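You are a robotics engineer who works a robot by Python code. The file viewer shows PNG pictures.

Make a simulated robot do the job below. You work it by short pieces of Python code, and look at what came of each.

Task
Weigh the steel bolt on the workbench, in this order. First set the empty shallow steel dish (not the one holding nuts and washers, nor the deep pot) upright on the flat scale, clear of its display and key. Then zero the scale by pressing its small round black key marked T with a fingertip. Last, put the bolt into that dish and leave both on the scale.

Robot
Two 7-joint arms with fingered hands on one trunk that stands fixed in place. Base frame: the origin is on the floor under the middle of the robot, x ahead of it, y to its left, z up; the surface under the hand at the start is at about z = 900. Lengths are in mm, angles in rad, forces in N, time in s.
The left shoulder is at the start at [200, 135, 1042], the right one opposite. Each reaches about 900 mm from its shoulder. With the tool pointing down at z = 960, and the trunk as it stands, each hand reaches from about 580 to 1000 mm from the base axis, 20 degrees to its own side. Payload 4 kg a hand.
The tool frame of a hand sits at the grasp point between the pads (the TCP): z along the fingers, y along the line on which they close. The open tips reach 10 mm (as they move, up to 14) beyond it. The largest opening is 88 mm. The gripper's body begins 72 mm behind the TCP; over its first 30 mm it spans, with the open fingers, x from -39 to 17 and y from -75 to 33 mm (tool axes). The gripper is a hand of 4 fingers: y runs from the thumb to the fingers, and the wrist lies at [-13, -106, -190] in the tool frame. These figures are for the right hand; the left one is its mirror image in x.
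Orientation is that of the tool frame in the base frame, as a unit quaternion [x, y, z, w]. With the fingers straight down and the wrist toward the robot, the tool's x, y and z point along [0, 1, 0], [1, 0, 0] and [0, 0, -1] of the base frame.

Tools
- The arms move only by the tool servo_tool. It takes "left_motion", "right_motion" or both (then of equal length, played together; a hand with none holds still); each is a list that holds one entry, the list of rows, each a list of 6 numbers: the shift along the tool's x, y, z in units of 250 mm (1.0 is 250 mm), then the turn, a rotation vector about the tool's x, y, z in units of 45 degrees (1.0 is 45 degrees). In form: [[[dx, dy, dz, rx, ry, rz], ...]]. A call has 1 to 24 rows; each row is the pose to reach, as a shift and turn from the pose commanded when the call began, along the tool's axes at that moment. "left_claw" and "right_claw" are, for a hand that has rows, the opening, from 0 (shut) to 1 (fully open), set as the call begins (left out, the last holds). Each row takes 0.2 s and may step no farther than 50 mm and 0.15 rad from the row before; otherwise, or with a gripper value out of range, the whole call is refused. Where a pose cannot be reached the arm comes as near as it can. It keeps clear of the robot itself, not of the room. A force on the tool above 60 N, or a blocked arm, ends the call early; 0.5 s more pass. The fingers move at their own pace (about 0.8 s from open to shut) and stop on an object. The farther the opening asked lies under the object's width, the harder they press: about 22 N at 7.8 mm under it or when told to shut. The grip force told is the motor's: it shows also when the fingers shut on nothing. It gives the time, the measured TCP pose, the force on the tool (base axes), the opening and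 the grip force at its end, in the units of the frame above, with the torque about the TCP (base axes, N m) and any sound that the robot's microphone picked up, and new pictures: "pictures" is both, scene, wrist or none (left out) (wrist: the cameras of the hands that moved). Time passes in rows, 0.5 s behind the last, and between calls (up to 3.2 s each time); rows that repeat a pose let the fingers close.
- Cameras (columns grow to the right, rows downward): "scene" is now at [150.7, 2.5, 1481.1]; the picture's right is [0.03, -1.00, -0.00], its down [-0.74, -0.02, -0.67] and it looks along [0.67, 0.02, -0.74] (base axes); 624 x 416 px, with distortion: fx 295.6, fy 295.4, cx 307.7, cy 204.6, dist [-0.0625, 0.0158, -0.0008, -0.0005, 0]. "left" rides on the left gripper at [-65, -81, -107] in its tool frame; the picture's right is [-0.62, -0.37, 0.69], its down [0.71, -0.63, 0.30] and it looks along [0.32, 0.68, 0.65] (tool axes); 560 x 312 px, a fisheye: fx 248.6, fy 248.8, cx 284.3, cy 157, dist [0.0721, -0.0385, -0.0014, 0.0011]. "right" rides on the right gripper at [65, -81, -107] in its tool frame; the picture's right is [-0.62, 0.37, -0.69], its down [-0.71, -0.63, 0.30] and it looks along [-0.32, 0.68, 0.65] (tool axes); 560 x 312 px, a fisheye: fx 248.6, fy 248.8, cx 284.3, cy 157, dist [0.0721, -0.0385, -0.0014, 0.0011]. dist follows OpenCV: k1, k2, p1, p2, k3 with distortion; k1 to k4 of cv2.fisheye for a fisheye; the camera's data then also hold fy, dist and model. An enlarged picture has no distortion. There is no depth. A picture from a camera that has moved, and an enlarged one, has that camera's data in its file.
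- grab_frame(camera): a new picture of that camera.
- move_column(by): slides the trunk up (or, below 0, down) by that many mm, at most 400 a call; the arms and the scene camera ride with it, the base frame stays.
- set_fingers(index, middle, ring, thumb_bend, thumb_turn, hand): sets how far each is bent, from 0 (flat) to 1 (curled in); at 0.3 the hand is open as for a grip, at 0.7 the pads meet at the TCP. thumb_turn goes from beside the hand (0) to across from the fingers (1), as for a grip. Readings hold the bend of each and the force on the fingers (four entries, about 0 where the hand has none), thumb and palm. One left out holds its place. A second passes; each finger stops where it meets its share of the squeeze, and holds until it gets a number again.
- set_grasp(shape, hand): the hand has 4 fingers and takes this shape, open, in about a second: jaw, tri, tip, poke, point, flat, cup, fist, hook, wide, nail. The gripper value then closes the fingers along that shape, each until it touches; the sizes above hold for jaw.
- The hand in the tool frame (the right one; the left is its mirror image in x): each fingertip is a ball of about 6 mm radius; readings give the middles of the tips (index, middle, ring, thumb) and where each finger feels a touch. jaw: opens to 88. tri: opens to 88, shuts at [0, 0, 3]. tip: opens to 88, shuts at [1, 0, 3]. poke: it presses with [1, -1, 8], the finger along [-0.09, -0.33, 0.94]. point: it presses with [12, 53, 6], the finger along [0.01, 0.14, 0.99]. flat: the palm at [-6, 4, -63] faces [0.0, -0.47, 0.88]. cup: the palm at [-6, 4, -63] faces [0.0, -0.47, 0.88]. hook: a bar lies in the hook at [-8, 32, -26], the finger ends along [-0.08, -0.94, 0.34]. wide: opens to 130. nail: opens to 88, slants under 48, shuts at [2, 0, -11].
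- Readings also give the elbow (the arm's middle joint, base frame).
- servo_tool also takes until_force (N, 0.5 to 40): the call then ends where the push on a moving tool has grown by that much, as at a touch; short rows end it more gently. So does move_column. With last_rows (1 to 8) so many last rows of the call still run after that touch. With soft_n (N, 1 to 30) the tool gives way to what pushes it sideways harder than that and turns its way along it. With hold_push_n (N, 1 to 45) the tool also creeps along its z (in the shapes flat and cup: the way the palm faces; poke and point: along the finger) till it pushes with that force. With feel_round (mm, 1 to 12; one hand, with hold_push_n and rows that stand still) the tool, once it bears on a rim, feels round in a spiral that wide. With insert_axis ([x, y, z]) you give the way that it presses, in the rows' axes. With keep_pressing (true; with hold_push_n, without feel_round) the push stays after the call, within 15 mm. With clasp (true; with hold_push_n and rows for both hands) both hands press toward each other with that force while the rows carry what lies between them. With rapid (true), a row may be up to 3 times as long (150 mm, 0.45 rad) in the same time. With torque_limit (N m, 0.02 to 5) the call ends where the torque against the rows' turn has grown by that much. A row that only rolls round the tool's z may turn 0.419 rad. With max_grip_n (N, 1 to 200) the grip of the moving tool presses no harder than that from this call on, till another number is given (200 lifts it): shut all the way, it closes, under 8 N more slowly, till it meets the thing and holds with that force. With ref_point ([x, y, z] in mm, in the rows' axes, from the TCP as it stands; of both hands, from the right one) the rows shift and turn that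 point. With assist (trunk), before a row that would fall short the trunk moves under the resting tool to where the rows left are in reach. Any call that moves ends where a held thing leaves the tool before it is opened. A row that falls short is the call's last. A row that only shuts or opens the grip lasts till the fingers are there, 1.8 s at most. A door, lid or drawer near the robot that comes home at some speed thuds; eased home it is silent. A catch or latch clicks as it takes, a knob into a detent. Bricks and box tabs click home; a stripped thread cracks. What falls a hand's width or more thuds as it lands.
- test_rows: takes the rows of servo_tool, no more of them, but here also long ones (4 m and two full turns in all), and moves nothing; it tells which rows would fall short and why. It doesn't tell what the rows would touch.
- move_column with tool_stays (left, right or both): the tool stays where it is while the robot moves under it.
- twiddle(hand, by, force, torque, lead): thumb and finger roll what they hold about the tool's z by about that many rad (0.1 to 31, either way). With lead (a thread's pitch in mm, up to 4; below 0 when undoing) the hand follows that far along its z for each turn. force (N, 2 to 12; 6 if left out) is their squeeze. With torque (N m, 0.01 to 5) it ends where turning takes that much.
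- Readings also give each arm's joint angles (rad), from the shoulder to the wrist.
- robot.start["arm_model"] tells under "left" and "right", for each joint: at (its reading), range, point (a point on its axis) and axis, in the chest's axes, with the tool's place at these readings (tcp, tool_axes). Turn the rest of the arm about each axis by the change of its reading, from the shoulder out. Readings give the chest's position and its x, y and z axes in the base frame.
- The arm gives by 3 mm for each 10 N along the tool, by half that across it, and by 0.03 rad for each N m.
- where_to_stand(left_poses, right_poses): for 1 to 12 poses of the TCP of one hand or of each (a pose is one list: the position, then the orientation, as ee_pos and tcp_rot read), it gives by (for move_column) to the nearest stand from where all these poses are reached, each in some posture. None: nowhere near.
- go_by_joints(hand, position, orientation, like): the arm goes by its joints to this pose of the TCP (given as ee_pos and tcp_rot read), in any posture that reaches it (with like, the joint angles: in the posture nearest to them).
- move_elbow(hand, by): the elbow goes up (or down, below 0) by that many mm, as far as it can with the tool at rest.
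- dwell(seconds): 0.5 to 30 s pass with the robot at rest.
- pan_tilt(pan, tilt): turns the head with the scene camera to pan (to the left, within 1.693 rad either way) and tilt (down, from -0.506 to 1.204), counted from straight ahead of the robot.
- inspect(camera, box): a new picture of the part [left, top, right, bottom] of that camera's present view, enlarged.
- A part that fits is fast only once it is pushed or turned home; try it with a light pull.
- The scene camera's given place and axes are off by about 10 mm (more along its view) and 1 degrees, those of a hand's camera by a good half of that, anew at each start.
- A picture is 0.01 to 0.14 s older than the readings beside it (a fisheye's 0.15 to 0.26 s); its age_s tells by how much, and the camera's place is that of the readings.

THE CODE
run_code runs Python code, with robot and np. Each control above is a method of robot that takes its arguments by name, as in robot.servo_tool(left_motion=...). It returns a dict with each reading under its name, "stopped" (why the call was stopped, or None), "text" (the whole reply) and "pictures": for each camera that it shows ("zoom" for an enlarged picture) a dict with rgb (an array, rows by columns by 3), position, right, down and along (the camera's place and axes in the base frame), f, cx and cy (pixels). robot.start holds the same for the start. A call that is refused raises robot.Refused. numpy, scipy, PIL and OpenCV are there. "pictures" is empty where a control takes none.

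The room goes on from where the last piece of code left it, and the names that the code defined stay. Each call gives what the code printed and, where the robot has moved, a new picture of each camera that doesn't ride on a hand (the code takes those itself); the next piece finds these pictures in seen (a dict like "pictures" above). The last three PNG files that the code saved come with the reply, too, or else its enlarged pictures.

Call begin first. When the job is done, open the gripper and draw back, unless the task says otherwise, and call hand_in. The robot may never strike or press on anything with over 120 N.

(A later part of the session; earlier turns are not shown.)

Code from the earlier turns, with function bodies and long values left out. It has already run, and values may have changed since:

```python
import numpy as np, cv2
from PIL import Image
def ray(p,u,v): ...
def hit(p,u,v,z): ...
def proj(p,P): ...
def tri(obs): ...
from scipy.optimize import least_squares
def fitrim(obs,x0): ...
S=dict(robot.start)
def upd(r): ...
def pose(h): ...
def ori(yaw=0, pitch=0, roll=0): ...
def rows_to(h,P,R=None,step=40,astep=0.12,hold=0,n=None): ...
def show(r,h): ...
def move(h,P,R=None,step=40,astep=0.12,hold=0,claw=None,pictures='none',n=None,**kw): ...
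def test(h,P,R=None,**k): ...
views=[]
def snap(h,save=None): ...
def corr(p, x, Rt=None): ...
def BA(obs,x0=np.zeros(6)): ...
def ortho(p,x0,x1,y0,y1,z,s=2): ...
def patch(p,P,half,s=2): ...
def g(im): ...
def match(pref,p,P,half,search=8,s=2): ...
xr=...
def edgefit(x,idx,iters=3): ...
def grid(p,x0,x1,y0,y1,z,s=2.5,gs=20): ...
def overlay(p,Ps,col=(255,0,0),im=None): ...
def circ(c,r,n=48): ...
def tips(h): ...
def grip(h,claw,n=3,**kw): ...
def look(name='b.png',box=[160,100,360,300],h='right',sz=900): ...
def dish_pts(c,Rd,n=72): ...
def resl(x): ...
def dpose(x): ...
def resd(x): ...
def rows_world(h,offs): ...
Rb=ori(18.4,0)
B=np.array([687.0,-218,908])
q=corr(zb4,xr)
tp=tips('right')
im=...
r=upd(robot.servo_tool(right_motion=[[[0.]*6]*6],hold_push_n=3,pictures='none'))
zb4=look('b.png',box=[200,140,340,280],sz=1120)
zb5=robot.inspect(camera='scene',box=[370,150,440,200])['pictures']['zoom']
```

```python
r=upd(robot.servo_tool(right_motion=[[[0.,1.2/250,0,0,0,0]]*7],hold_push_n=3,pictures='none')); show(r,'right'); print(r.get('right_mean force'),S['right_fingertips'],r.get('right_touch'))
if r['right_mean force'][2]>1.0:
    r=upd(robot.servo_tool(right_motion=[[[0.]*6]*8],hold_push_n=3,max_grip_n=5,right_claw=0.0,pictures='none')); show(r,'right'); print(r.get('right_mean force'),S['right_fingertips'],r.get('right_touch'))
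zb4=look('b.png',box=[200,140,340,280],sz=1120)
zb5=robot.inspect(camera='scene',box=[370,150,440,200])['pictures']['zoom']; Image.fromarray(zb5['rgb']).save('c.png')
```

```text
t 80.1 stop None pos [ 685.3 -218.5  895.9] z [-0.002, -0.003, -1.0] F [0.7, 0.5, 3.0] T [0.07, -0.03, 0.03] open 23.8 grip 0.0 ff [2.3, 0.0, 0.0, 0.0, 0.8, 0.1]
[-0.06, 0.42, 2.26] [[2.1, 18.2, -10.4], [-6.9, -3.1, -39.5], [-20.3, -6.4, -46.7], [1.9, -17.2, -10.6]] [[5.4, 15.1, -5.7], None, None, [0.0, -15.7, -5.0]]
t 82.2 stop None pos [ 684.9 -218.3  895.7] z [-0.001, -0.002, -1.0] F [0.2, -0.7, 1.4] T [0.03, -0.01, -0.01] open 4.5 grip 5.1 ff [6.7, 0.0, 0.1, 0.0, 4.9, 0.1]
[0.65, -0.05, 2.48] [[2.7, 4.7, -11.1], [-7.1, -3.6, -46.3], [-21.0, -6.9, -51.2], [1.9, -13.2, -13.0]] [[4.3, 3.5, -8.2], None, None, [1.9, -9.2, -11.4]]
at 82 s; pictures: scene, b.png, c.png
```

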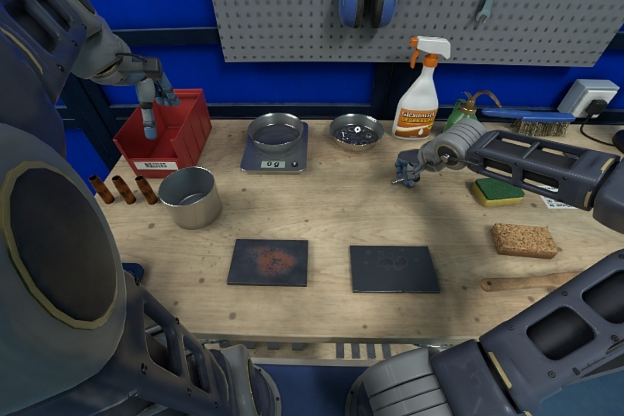

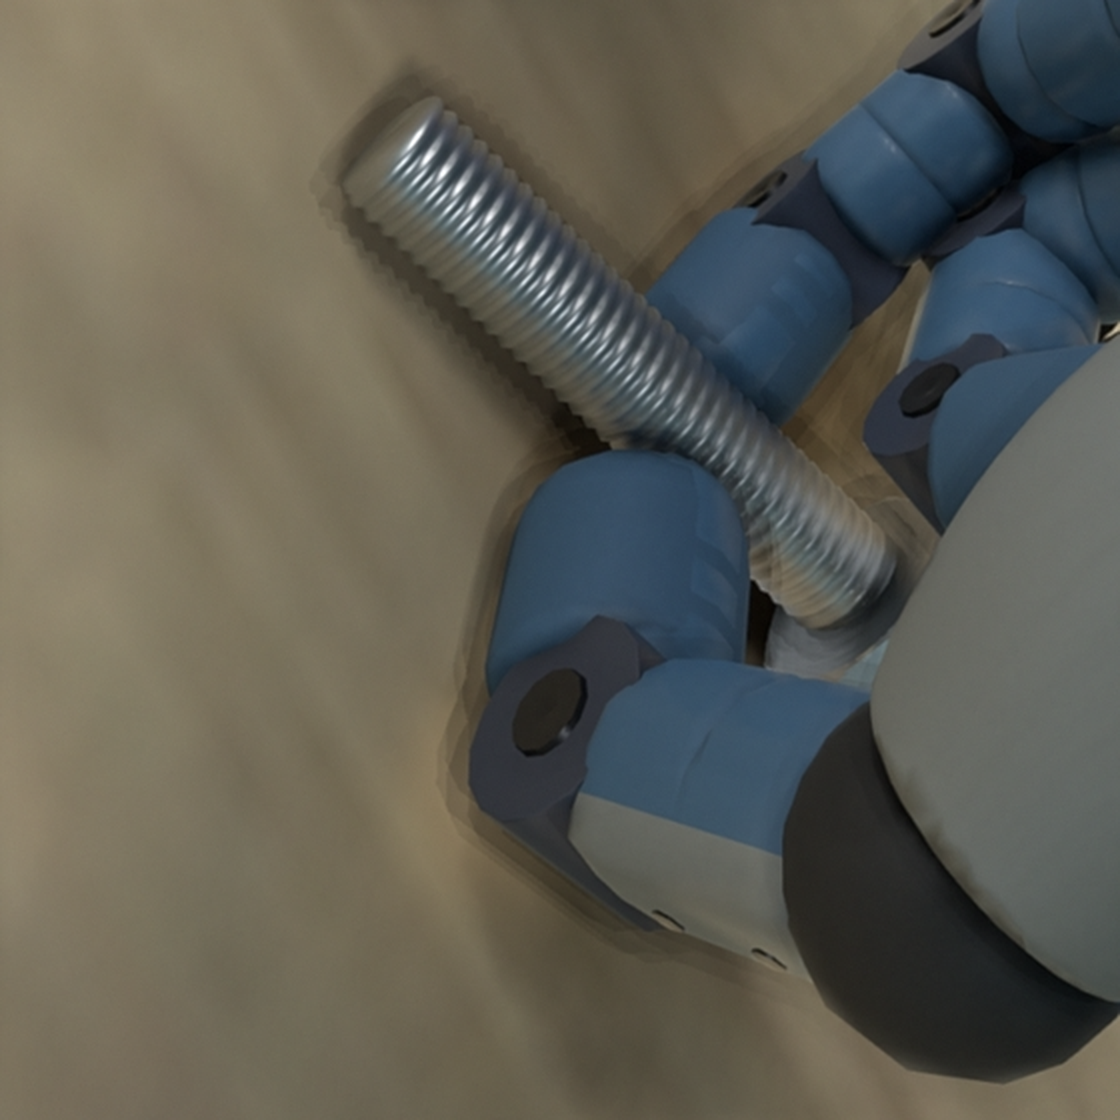

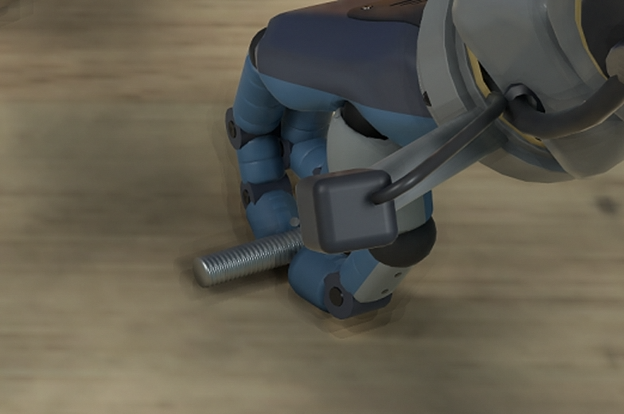

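```python
P,R=pose('right')
r=move('right',P+[0,0,16],R,step=4,hold=4); print(r.get('right_mean force'),S['right_fingertips'],r.get('right_touch'))
zb6=look('b.png',box=[200,140,340,280],sz=1120)
zb5=robot.inspect(camera='scene',box=[370,150,440,200])['pictures']['zoom']; Image.fromarray(zb5['rgb']).save('c.png')
```

```text
t 84.0 stop None pos [ 687.1 -217.1  910.5] z [-0.002, -0.003, -1.0] F [0.6, 0.0, -0.4] T [0.0, 0.02, -0.03] open 3.7 grip 5.5 ff [4.3, 0.0, 0.0, 0.0, 4.2, 0.0]
[0.11, 0.21, -0.44] [[3.7, 4.3, -9.7], [-7.2, -1.5, -47.8], [-22.6, -4.5, -53.8], [1.9, -13.2, -13.0]] [[2.6, 0.7, -9.9], None, None, [2.5, -8.6, -11.9]]
at 84 s; pictures: scene, b.png, c.png
```

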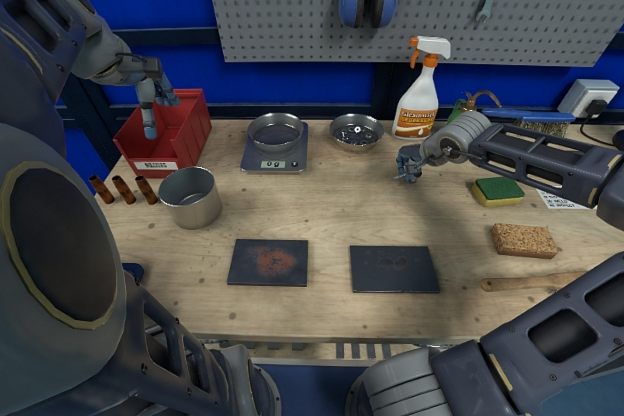

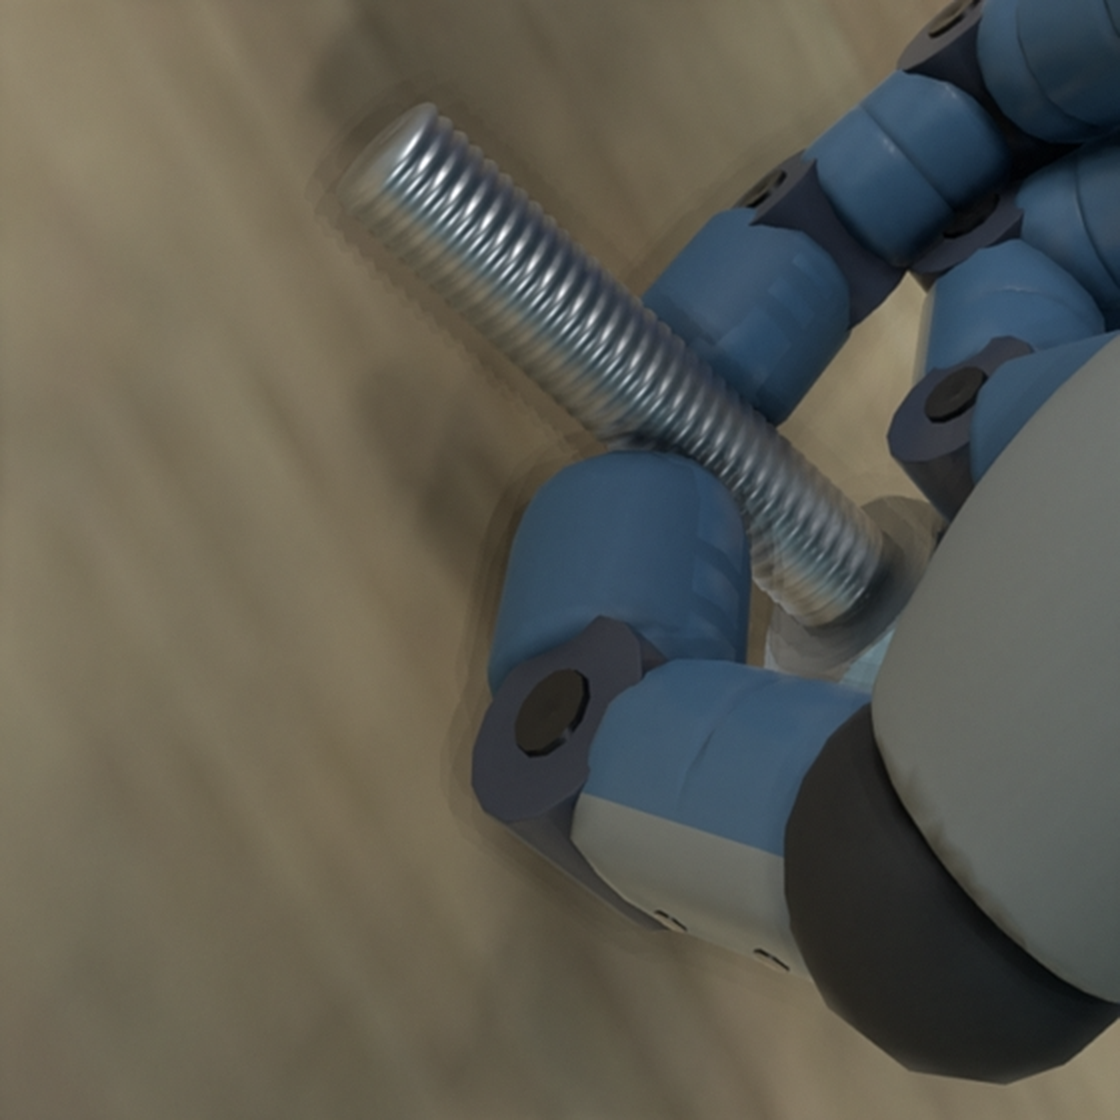

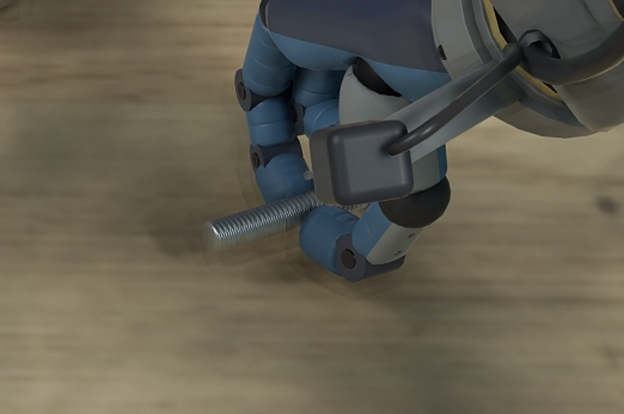

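```python
pv=corr(views[-1],xr)
rp=[(404/2,118/2),(470/2,140/2),(530/2,205/2),(552/2,280/2),(525/2,343/2),(455/2,356/2),(385/2,316/2),(338/2,245/2),(329/2,200/2),(352/2,145/2)]
def fit2(p,pts,z):
    Ps=np.array([hit(p,*uv,z) for uv in pts]); s=least_squares(lambda x:np.hypot(Ps[:,0]-x[0],Ps[:,1]-x[1])-x[2],[824,107,74]); return s.x,np.abs(s.fun).max()
for z in (960,964,968): print(z,fit2(pv,rp,z))
r=move('right',[688,-205,960],Rb,step=8)
print(test('right',[720,0,995],Rb,step=15).split('\n')[0])
r=move('right',[720,0,995],Rb,step=15,hold=2); print(S['right_fingertips'],r.get('right_touch'))
zb7=look('b.png',box=[100,20,380,300],sz=1000)
```

```text
960 (array([827.8, 107.6,  78.2]), np.float64(2.2156512091777927))
964 (array([823.4, 107.9,  76.6]), np.float64(2.1703853516062424))
968 (array([818.9, 108.3,  75. ]), np.float64(2.125119494927276))
t 85.8 stop None pos [ 685.2 -206.5  960.1] z [0.004, 0.002, -1.0] F [-0.2, 0.0, -0.5] T [-0.01, 0.03, 0.01] open 3.6 grip 5.0 ff [4.8, 0.0, 0.1, 0.0, 4.8, 0.0]
every row is in reach
t 89.3 stop None pos [722.4  -1.6 996.5] z [0.004, 0.002, -1.0] F [0.1, 0.2, 0.1] T [0.01, 0.0, -0.02] open 3.6 grip 4.9 ff [4.7, 0.0, 0.0, 0.1, 4.6, 0.0]
[[3.3, 4.0, -10.9], [-7.2, -1.5, -47.8], [-22.6, -4.5, -53.8], [1.9, -13.2, -13.0]] [[3.2, 1.3, -11.8], None, None, [2.3, -9.2, -11.4]]
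at 89 s; pictures: scene, b.png
```

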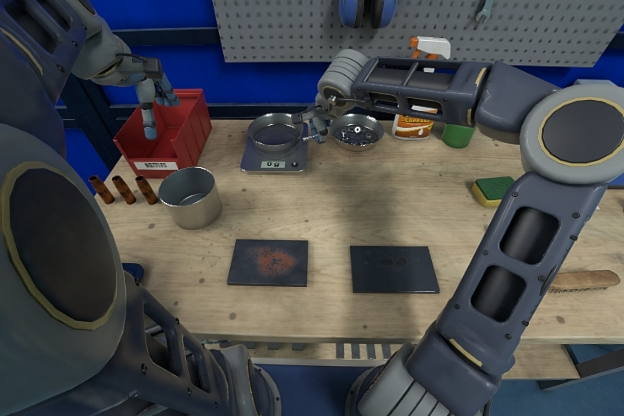

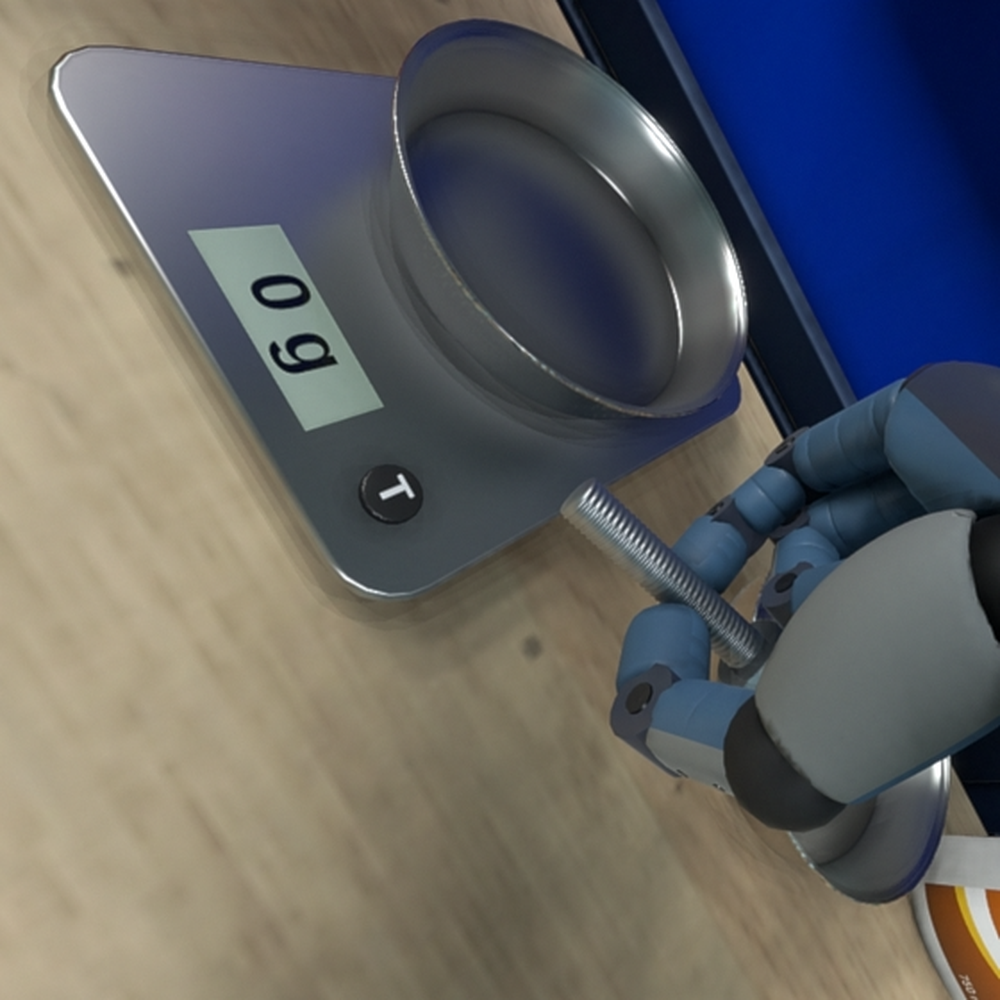

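```python
print(test('right',[827,108,995],Rb,step=15).split('\n')[0])
r=move('right',[827,108,995],Rb,step=15,hold=2)
r=move('right',[827,108,940],Rb,step=8,hold=2,until_force=2.5); print(S['right_fingertips'],r.get('right_touch'))
zb7=look('b.png',box=[120,40,380,312],sz=1000)
zl8=look('c.png',[330,0,490,150],'left')
```

```text
every row is in reach
t 92.2 stop None pos [827.8 109.3 992.1] z [-0.003, 0.002, -1.0] F [-0.3, 0.2, -0.3] T [0.02, 0.0, -0.01] open 3.6 grip 5.3 ff [4.7, 0.0, 0.1, 0.1, 4.7, 0.0]
t 94.9 stop None pos [826.6 108.1 940.9] z [-0.003, -0.0, -1.0] F [0.0, 0.2, 0.6] T [0.0, -0.03, 0.0] open 3.6 grip 4.9 ff [4.8, 0.1, 0.0, 0.0, 4.7, 0.0]
[[3.3, 4.0, -10.9], [-7.2, -1.5, -47.8], [-22.6, -4.5, -53.8], [1.9, -13.2, -13.0]] [[3.4, 1.3, -11.2], None, None, [2.1, -9.0, -12.3]]
at 95 s; pictures: scene, b.png, c.png
```

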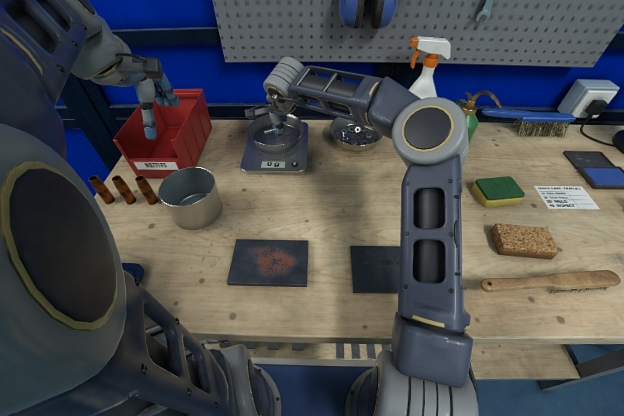

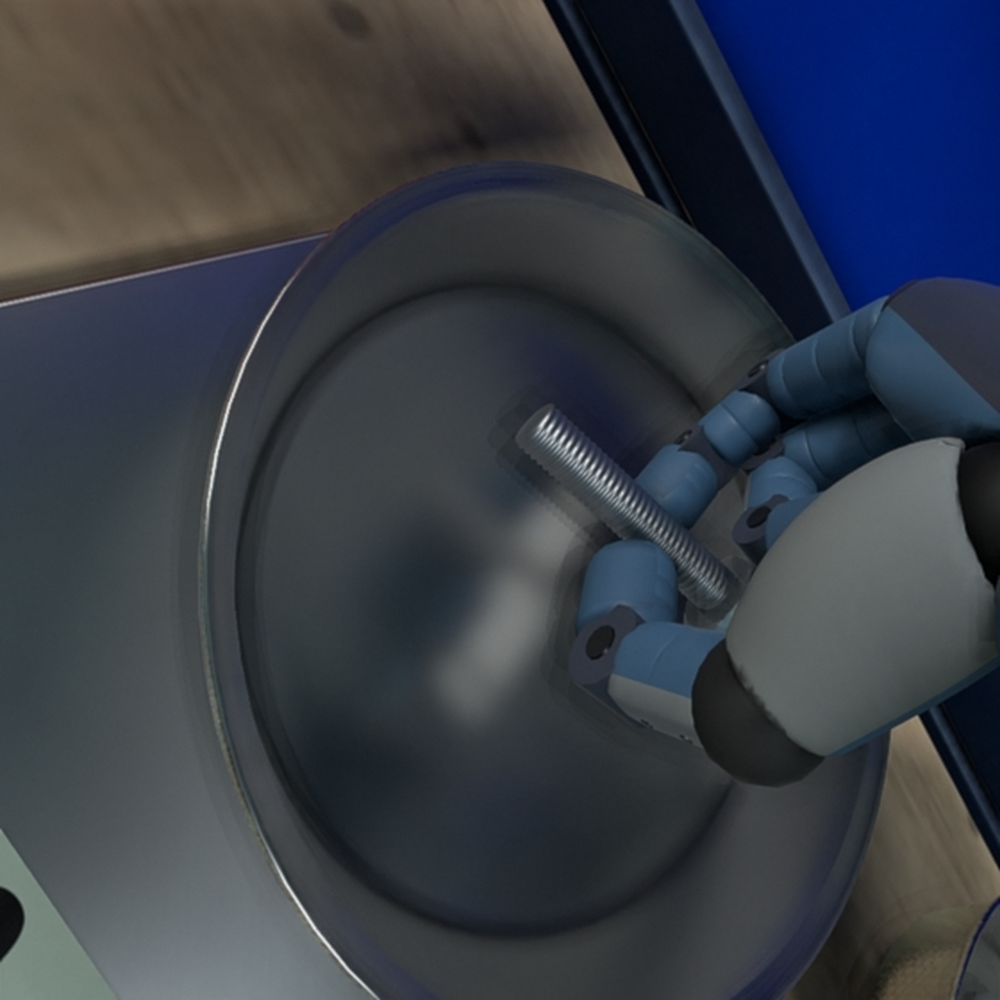

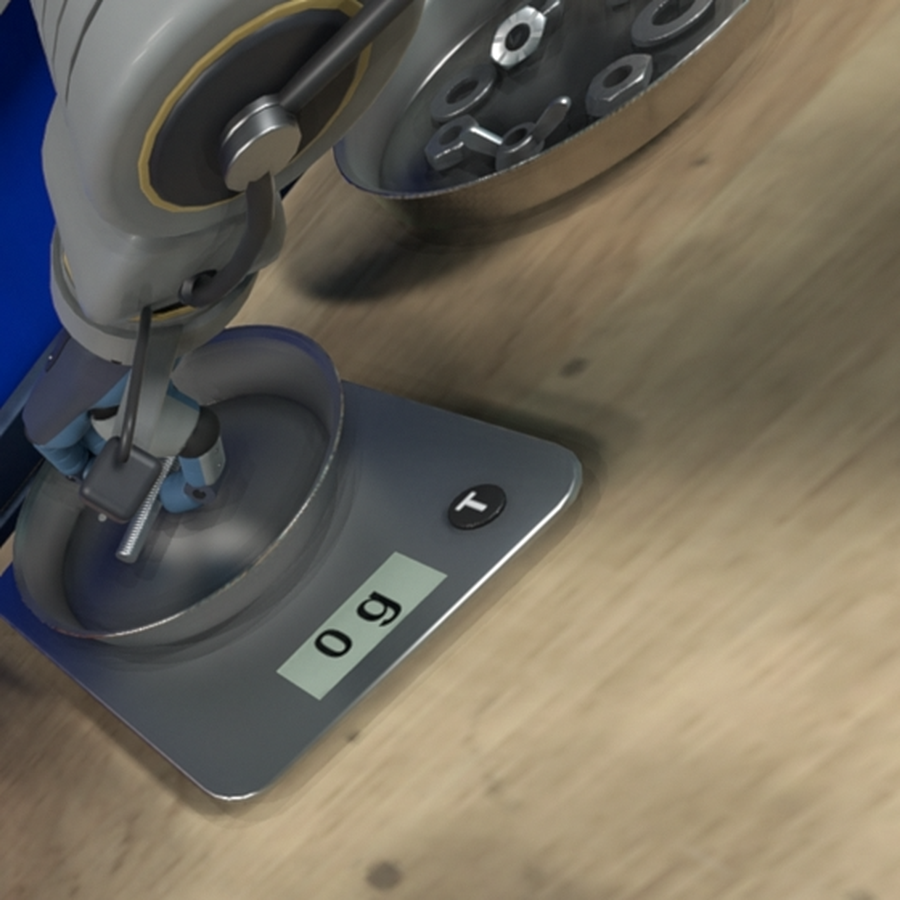

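```python
r=move('right',[827,108,912],Rb,step=1.5,hold=1,until_force=1.8); print(S['right_fingertips'],r.get('right_touch'))
zb7=look('b.png',box=[120,40,380,312],sz=800)
zl8=look('c.png',[330,0,490,150],'left',sz=800)
```

```text
t 97.8 stop stopped in row 12 (right hand): the force on the tool changed by as much as was asked; the commanded pose now lies on the row's line, as far along as the tool got pos [826.1 108.7 925.5] z [-0.006, 0.002, -1.0] F [0.0, 0.7, 0.9] T [0.0, 0.02, 0.03] open 4.2 grip 5.0 ff [5.7, 0.1, 0.0, 0.0, 5.4, 0.1]
[[3.3, 4.0, -10.9], [-7.2, -1.5, -47.8], [-22.6, -4.5, -53.8], [1.9, -13.2, -13.0]] [[2.8, 1.3, -11.2], None, None, [2.7, -8.7, -12.3]]
at 98 s; pictures: scene, b.png, c.png
```

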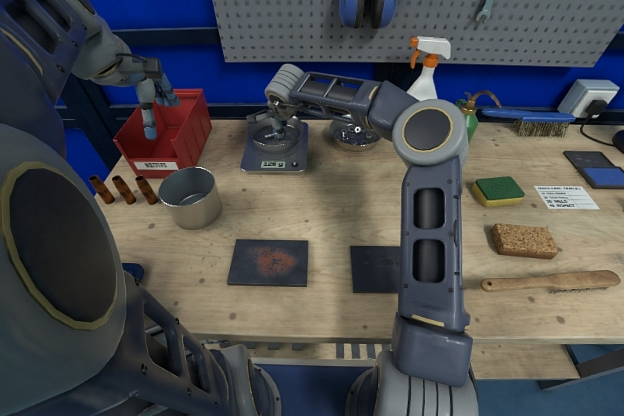

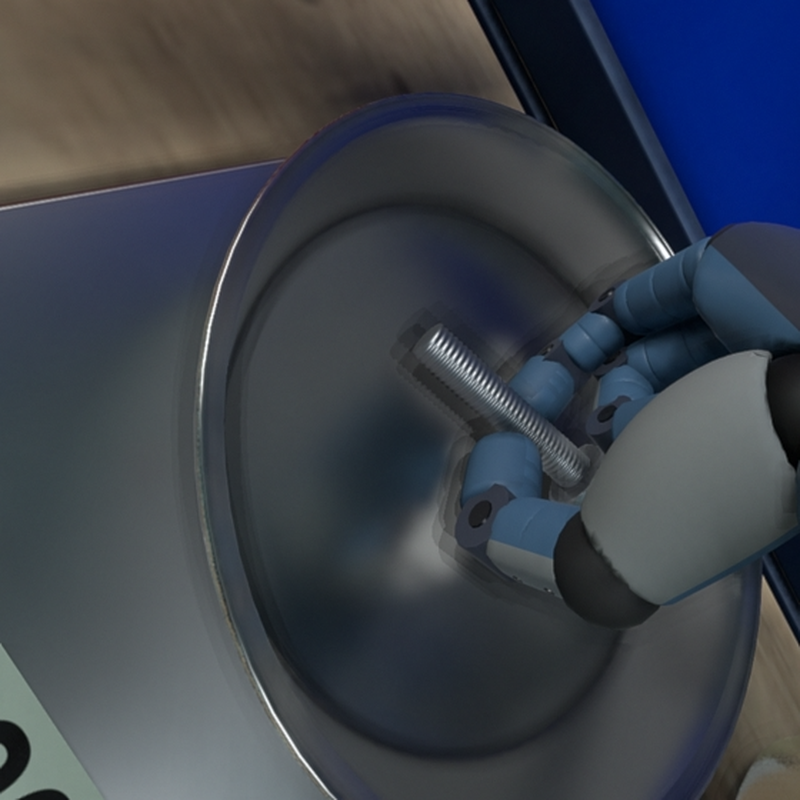

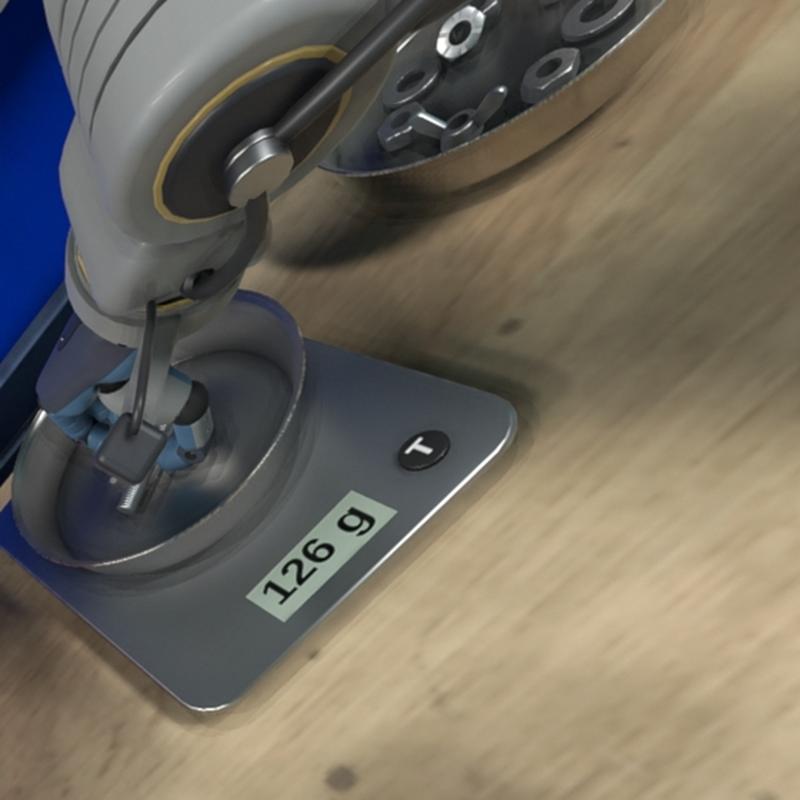

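```python
P,R=pose('right')
r=move('right',P+[0,0,1.0],R,n=1,hold=4,claw=0.27); print(S['right_fingertips'],r.get('right_touch'))
zb7=look('b.png',box=[120,40,380,312],sz=800)
r=move('right',P+[0,0,25],R,step=4,hold=1,until_force=3)
r=move('right',P+[0,0,90],R,step=15,hold=2)
zb8=look('a.png',box=[80,40,380,312],sz=800)
zl8=look('c.png',[330,0,490,150],'left',sz=800)
```

```text
t 99.0 stop None pos [826.2 107.7 929.2] z [-0.003, 0.002, -1.0] F [-0.4, 1.1, 1.1] T [-0.03, 0.03, -0.01] open 25.7 grip 0.0 ff [0.0, 0.1, 0.0, 0.1, 0.0, 0.1]
[[2.3, 18.3, -11.3], [-7.5, -2.8, -39.7], [-21.1, -5.7, -47.6], [1.5, -19.2, -11.9]] None
t 100.7 stop None pos [825.4 108.9 950.3] z [-0.006, 0.002, -1.0] F [0.0, -0.2, 0.0] T [0.03, 0.04, 0.0] open 25.5 grip 0.1 ff [0.0, 0.1, 0.0, 0.0, 0.0, 0.0]
t 102.3 stop None pos [ 826.4  108.9 1015.2] z [-0.006, 0.002, -1.0] F [0.5, 0.3, 0.0] T [-0.02, -0.04, 0.02] open 25.5 grip 0.0 ff [0.1, 0.0, 0.0, 0.1, 0.0, 0.1]
at 102 s; pictures: scene, b.png, a.png, c.png
```

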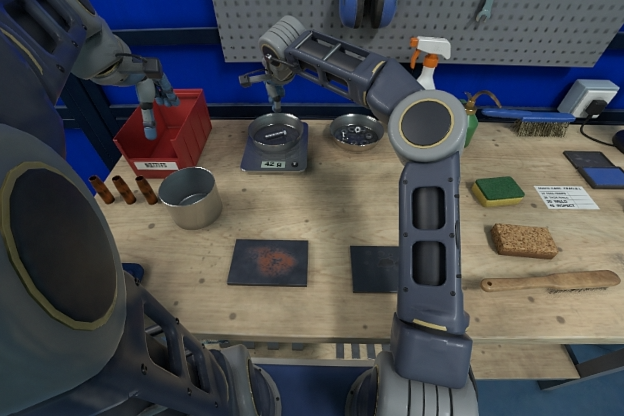

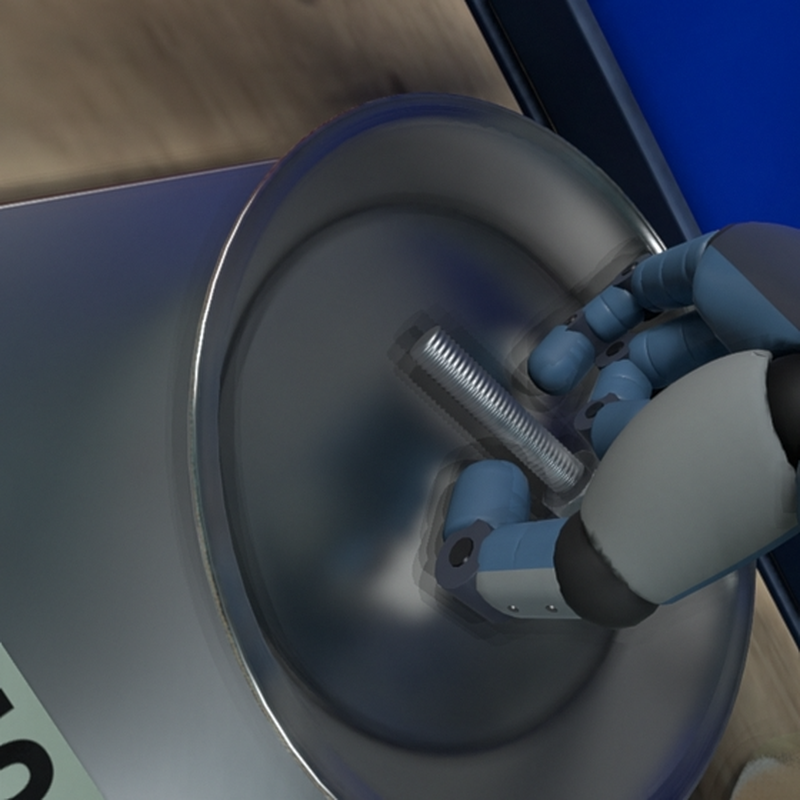

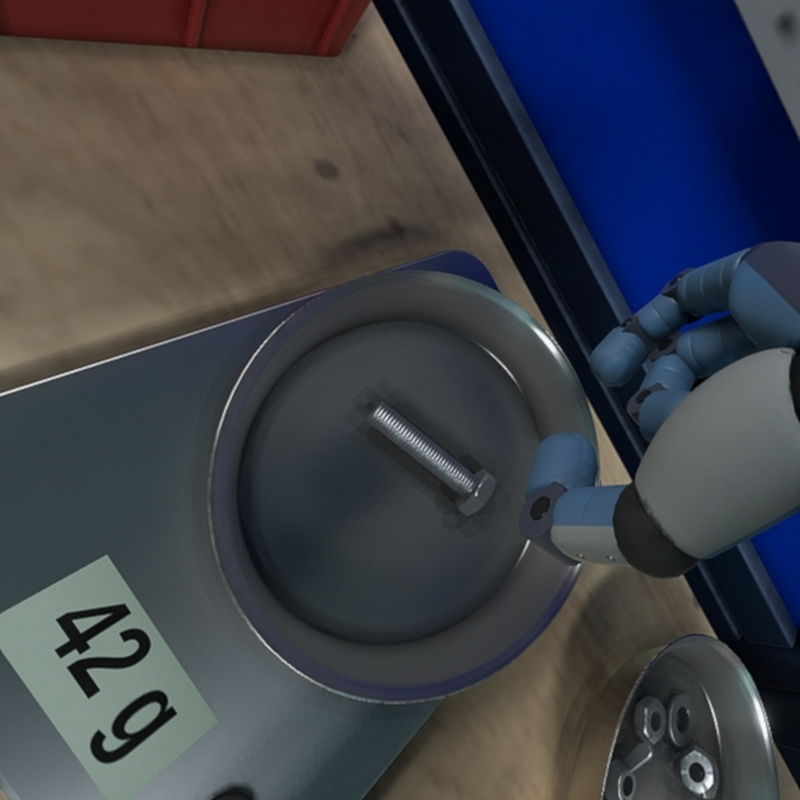

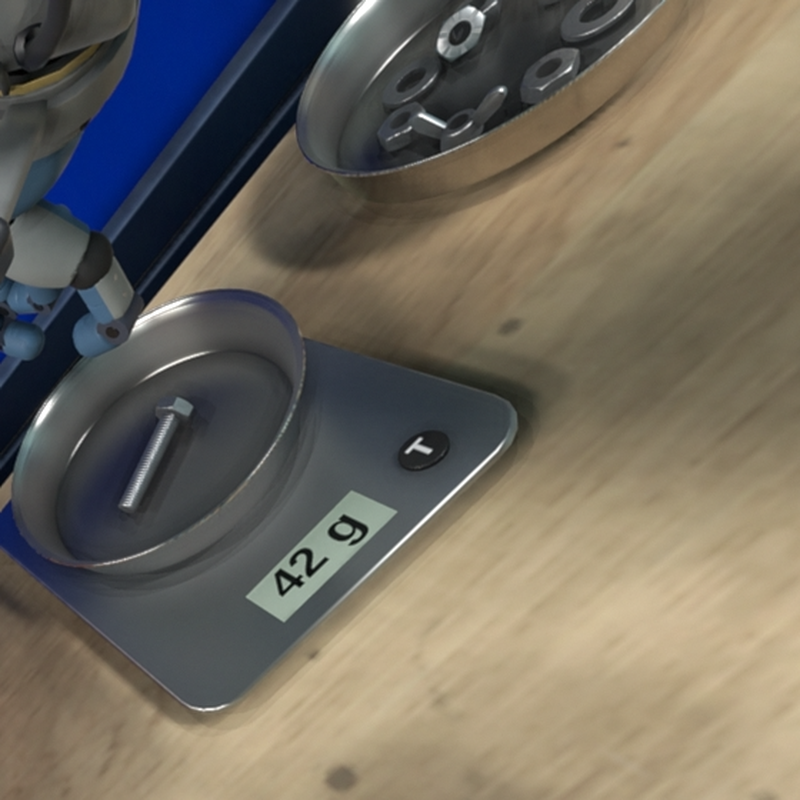

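```python
r=move('right',[700,-40,1080],ori(10,0),step=30)
print(test('right',[560,-250,1130],ori(0,0),step=30).split('\n')[0])
r=move('right',[560,-250,1130],ori(0,0),step=30,hold=2,max_grip_n=200)
r=upd(robot.set_grasp(shape='jaw',hand='right'))
r=upd(robot.dwell(seconds=3)); show(r,'right')
zf=robot.inspect(camera='scene',box=[225,95,395,205])['pictures']['zoom']; Image.fromarray(zf['rgb']).save('c.png')
now=robot.grab_frame(camera='scene')['pictures']['scene']
a=ortho(robot.start['pictures']['scene'],320,980,-700,520,902,0.8); b=ortho(now,320,980,-700,520,902,0.8)
Image.fromarray(np.vstack([a,b])).save('m.png')
```

```text
t 104.2 stop None pos [ 701.1  -38.5 1080.4] z [0.003, 0.0, -1.0] F [-0.1, -0.6, -0.1] T [-0.03, 0.01, -0.03] open 25.4 grip 0.1 ff [0.0, 0.0, 0.1, 0.0, 0.2, 0.1]
every row is in reach
t 106.5 stop None pos [ 559.3 -251.7 1131.3] z [-0.003, 0.0, -1.0] F [-0.6, -1.2, 0.1] T [-0.01, -0.02, 0.01] open 25.4 grip 0.0 ff [0.0, 0.0, 0.0, 0.0, 0.0, 0.1]
t 110.5 stop None pos [ 559.4 -251.5 1131.2] z [-0.004, -0.001, -1.0] F [0.4, 0.0, -0.1] T [0.01, -0.01, 0.04] open 81.5 grip 0.0 ff [0.0, 0.1, 0.0, 0.0, 0.0, 0.0]
at 111 s; pictures: scene, c.png, m.png
```

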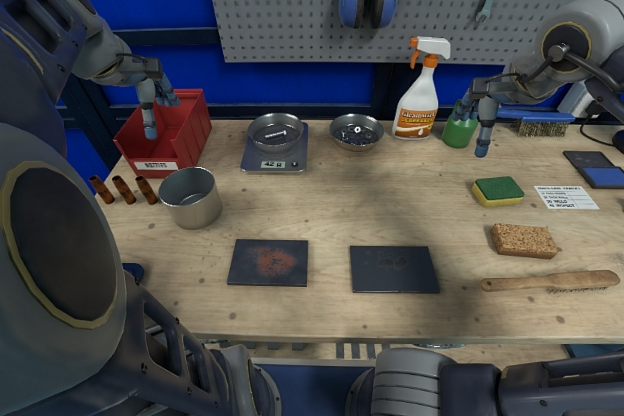

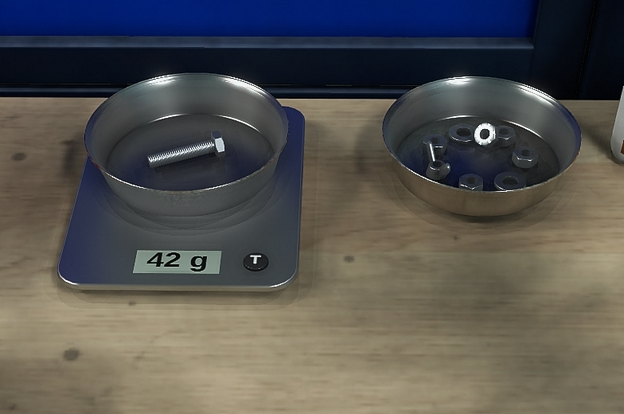

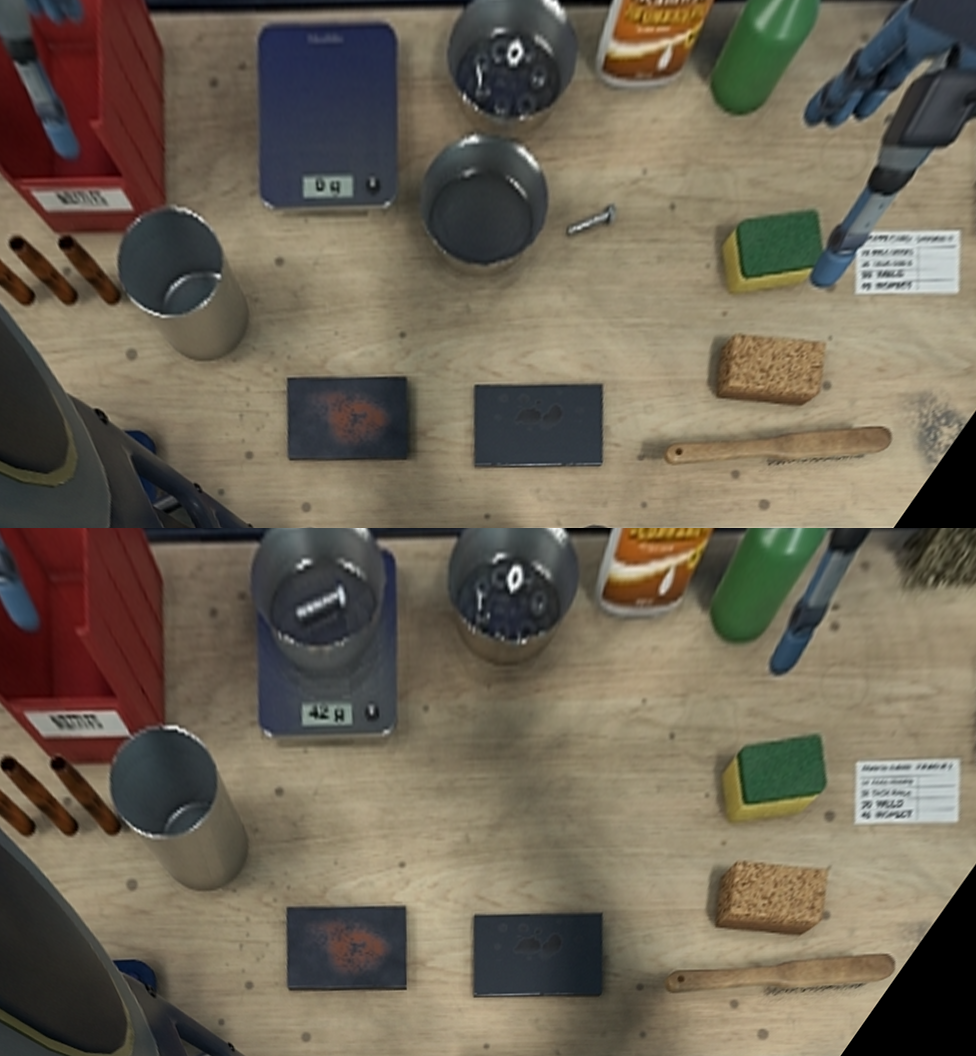

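Request:
hand_in()

```text
Handed in.
```

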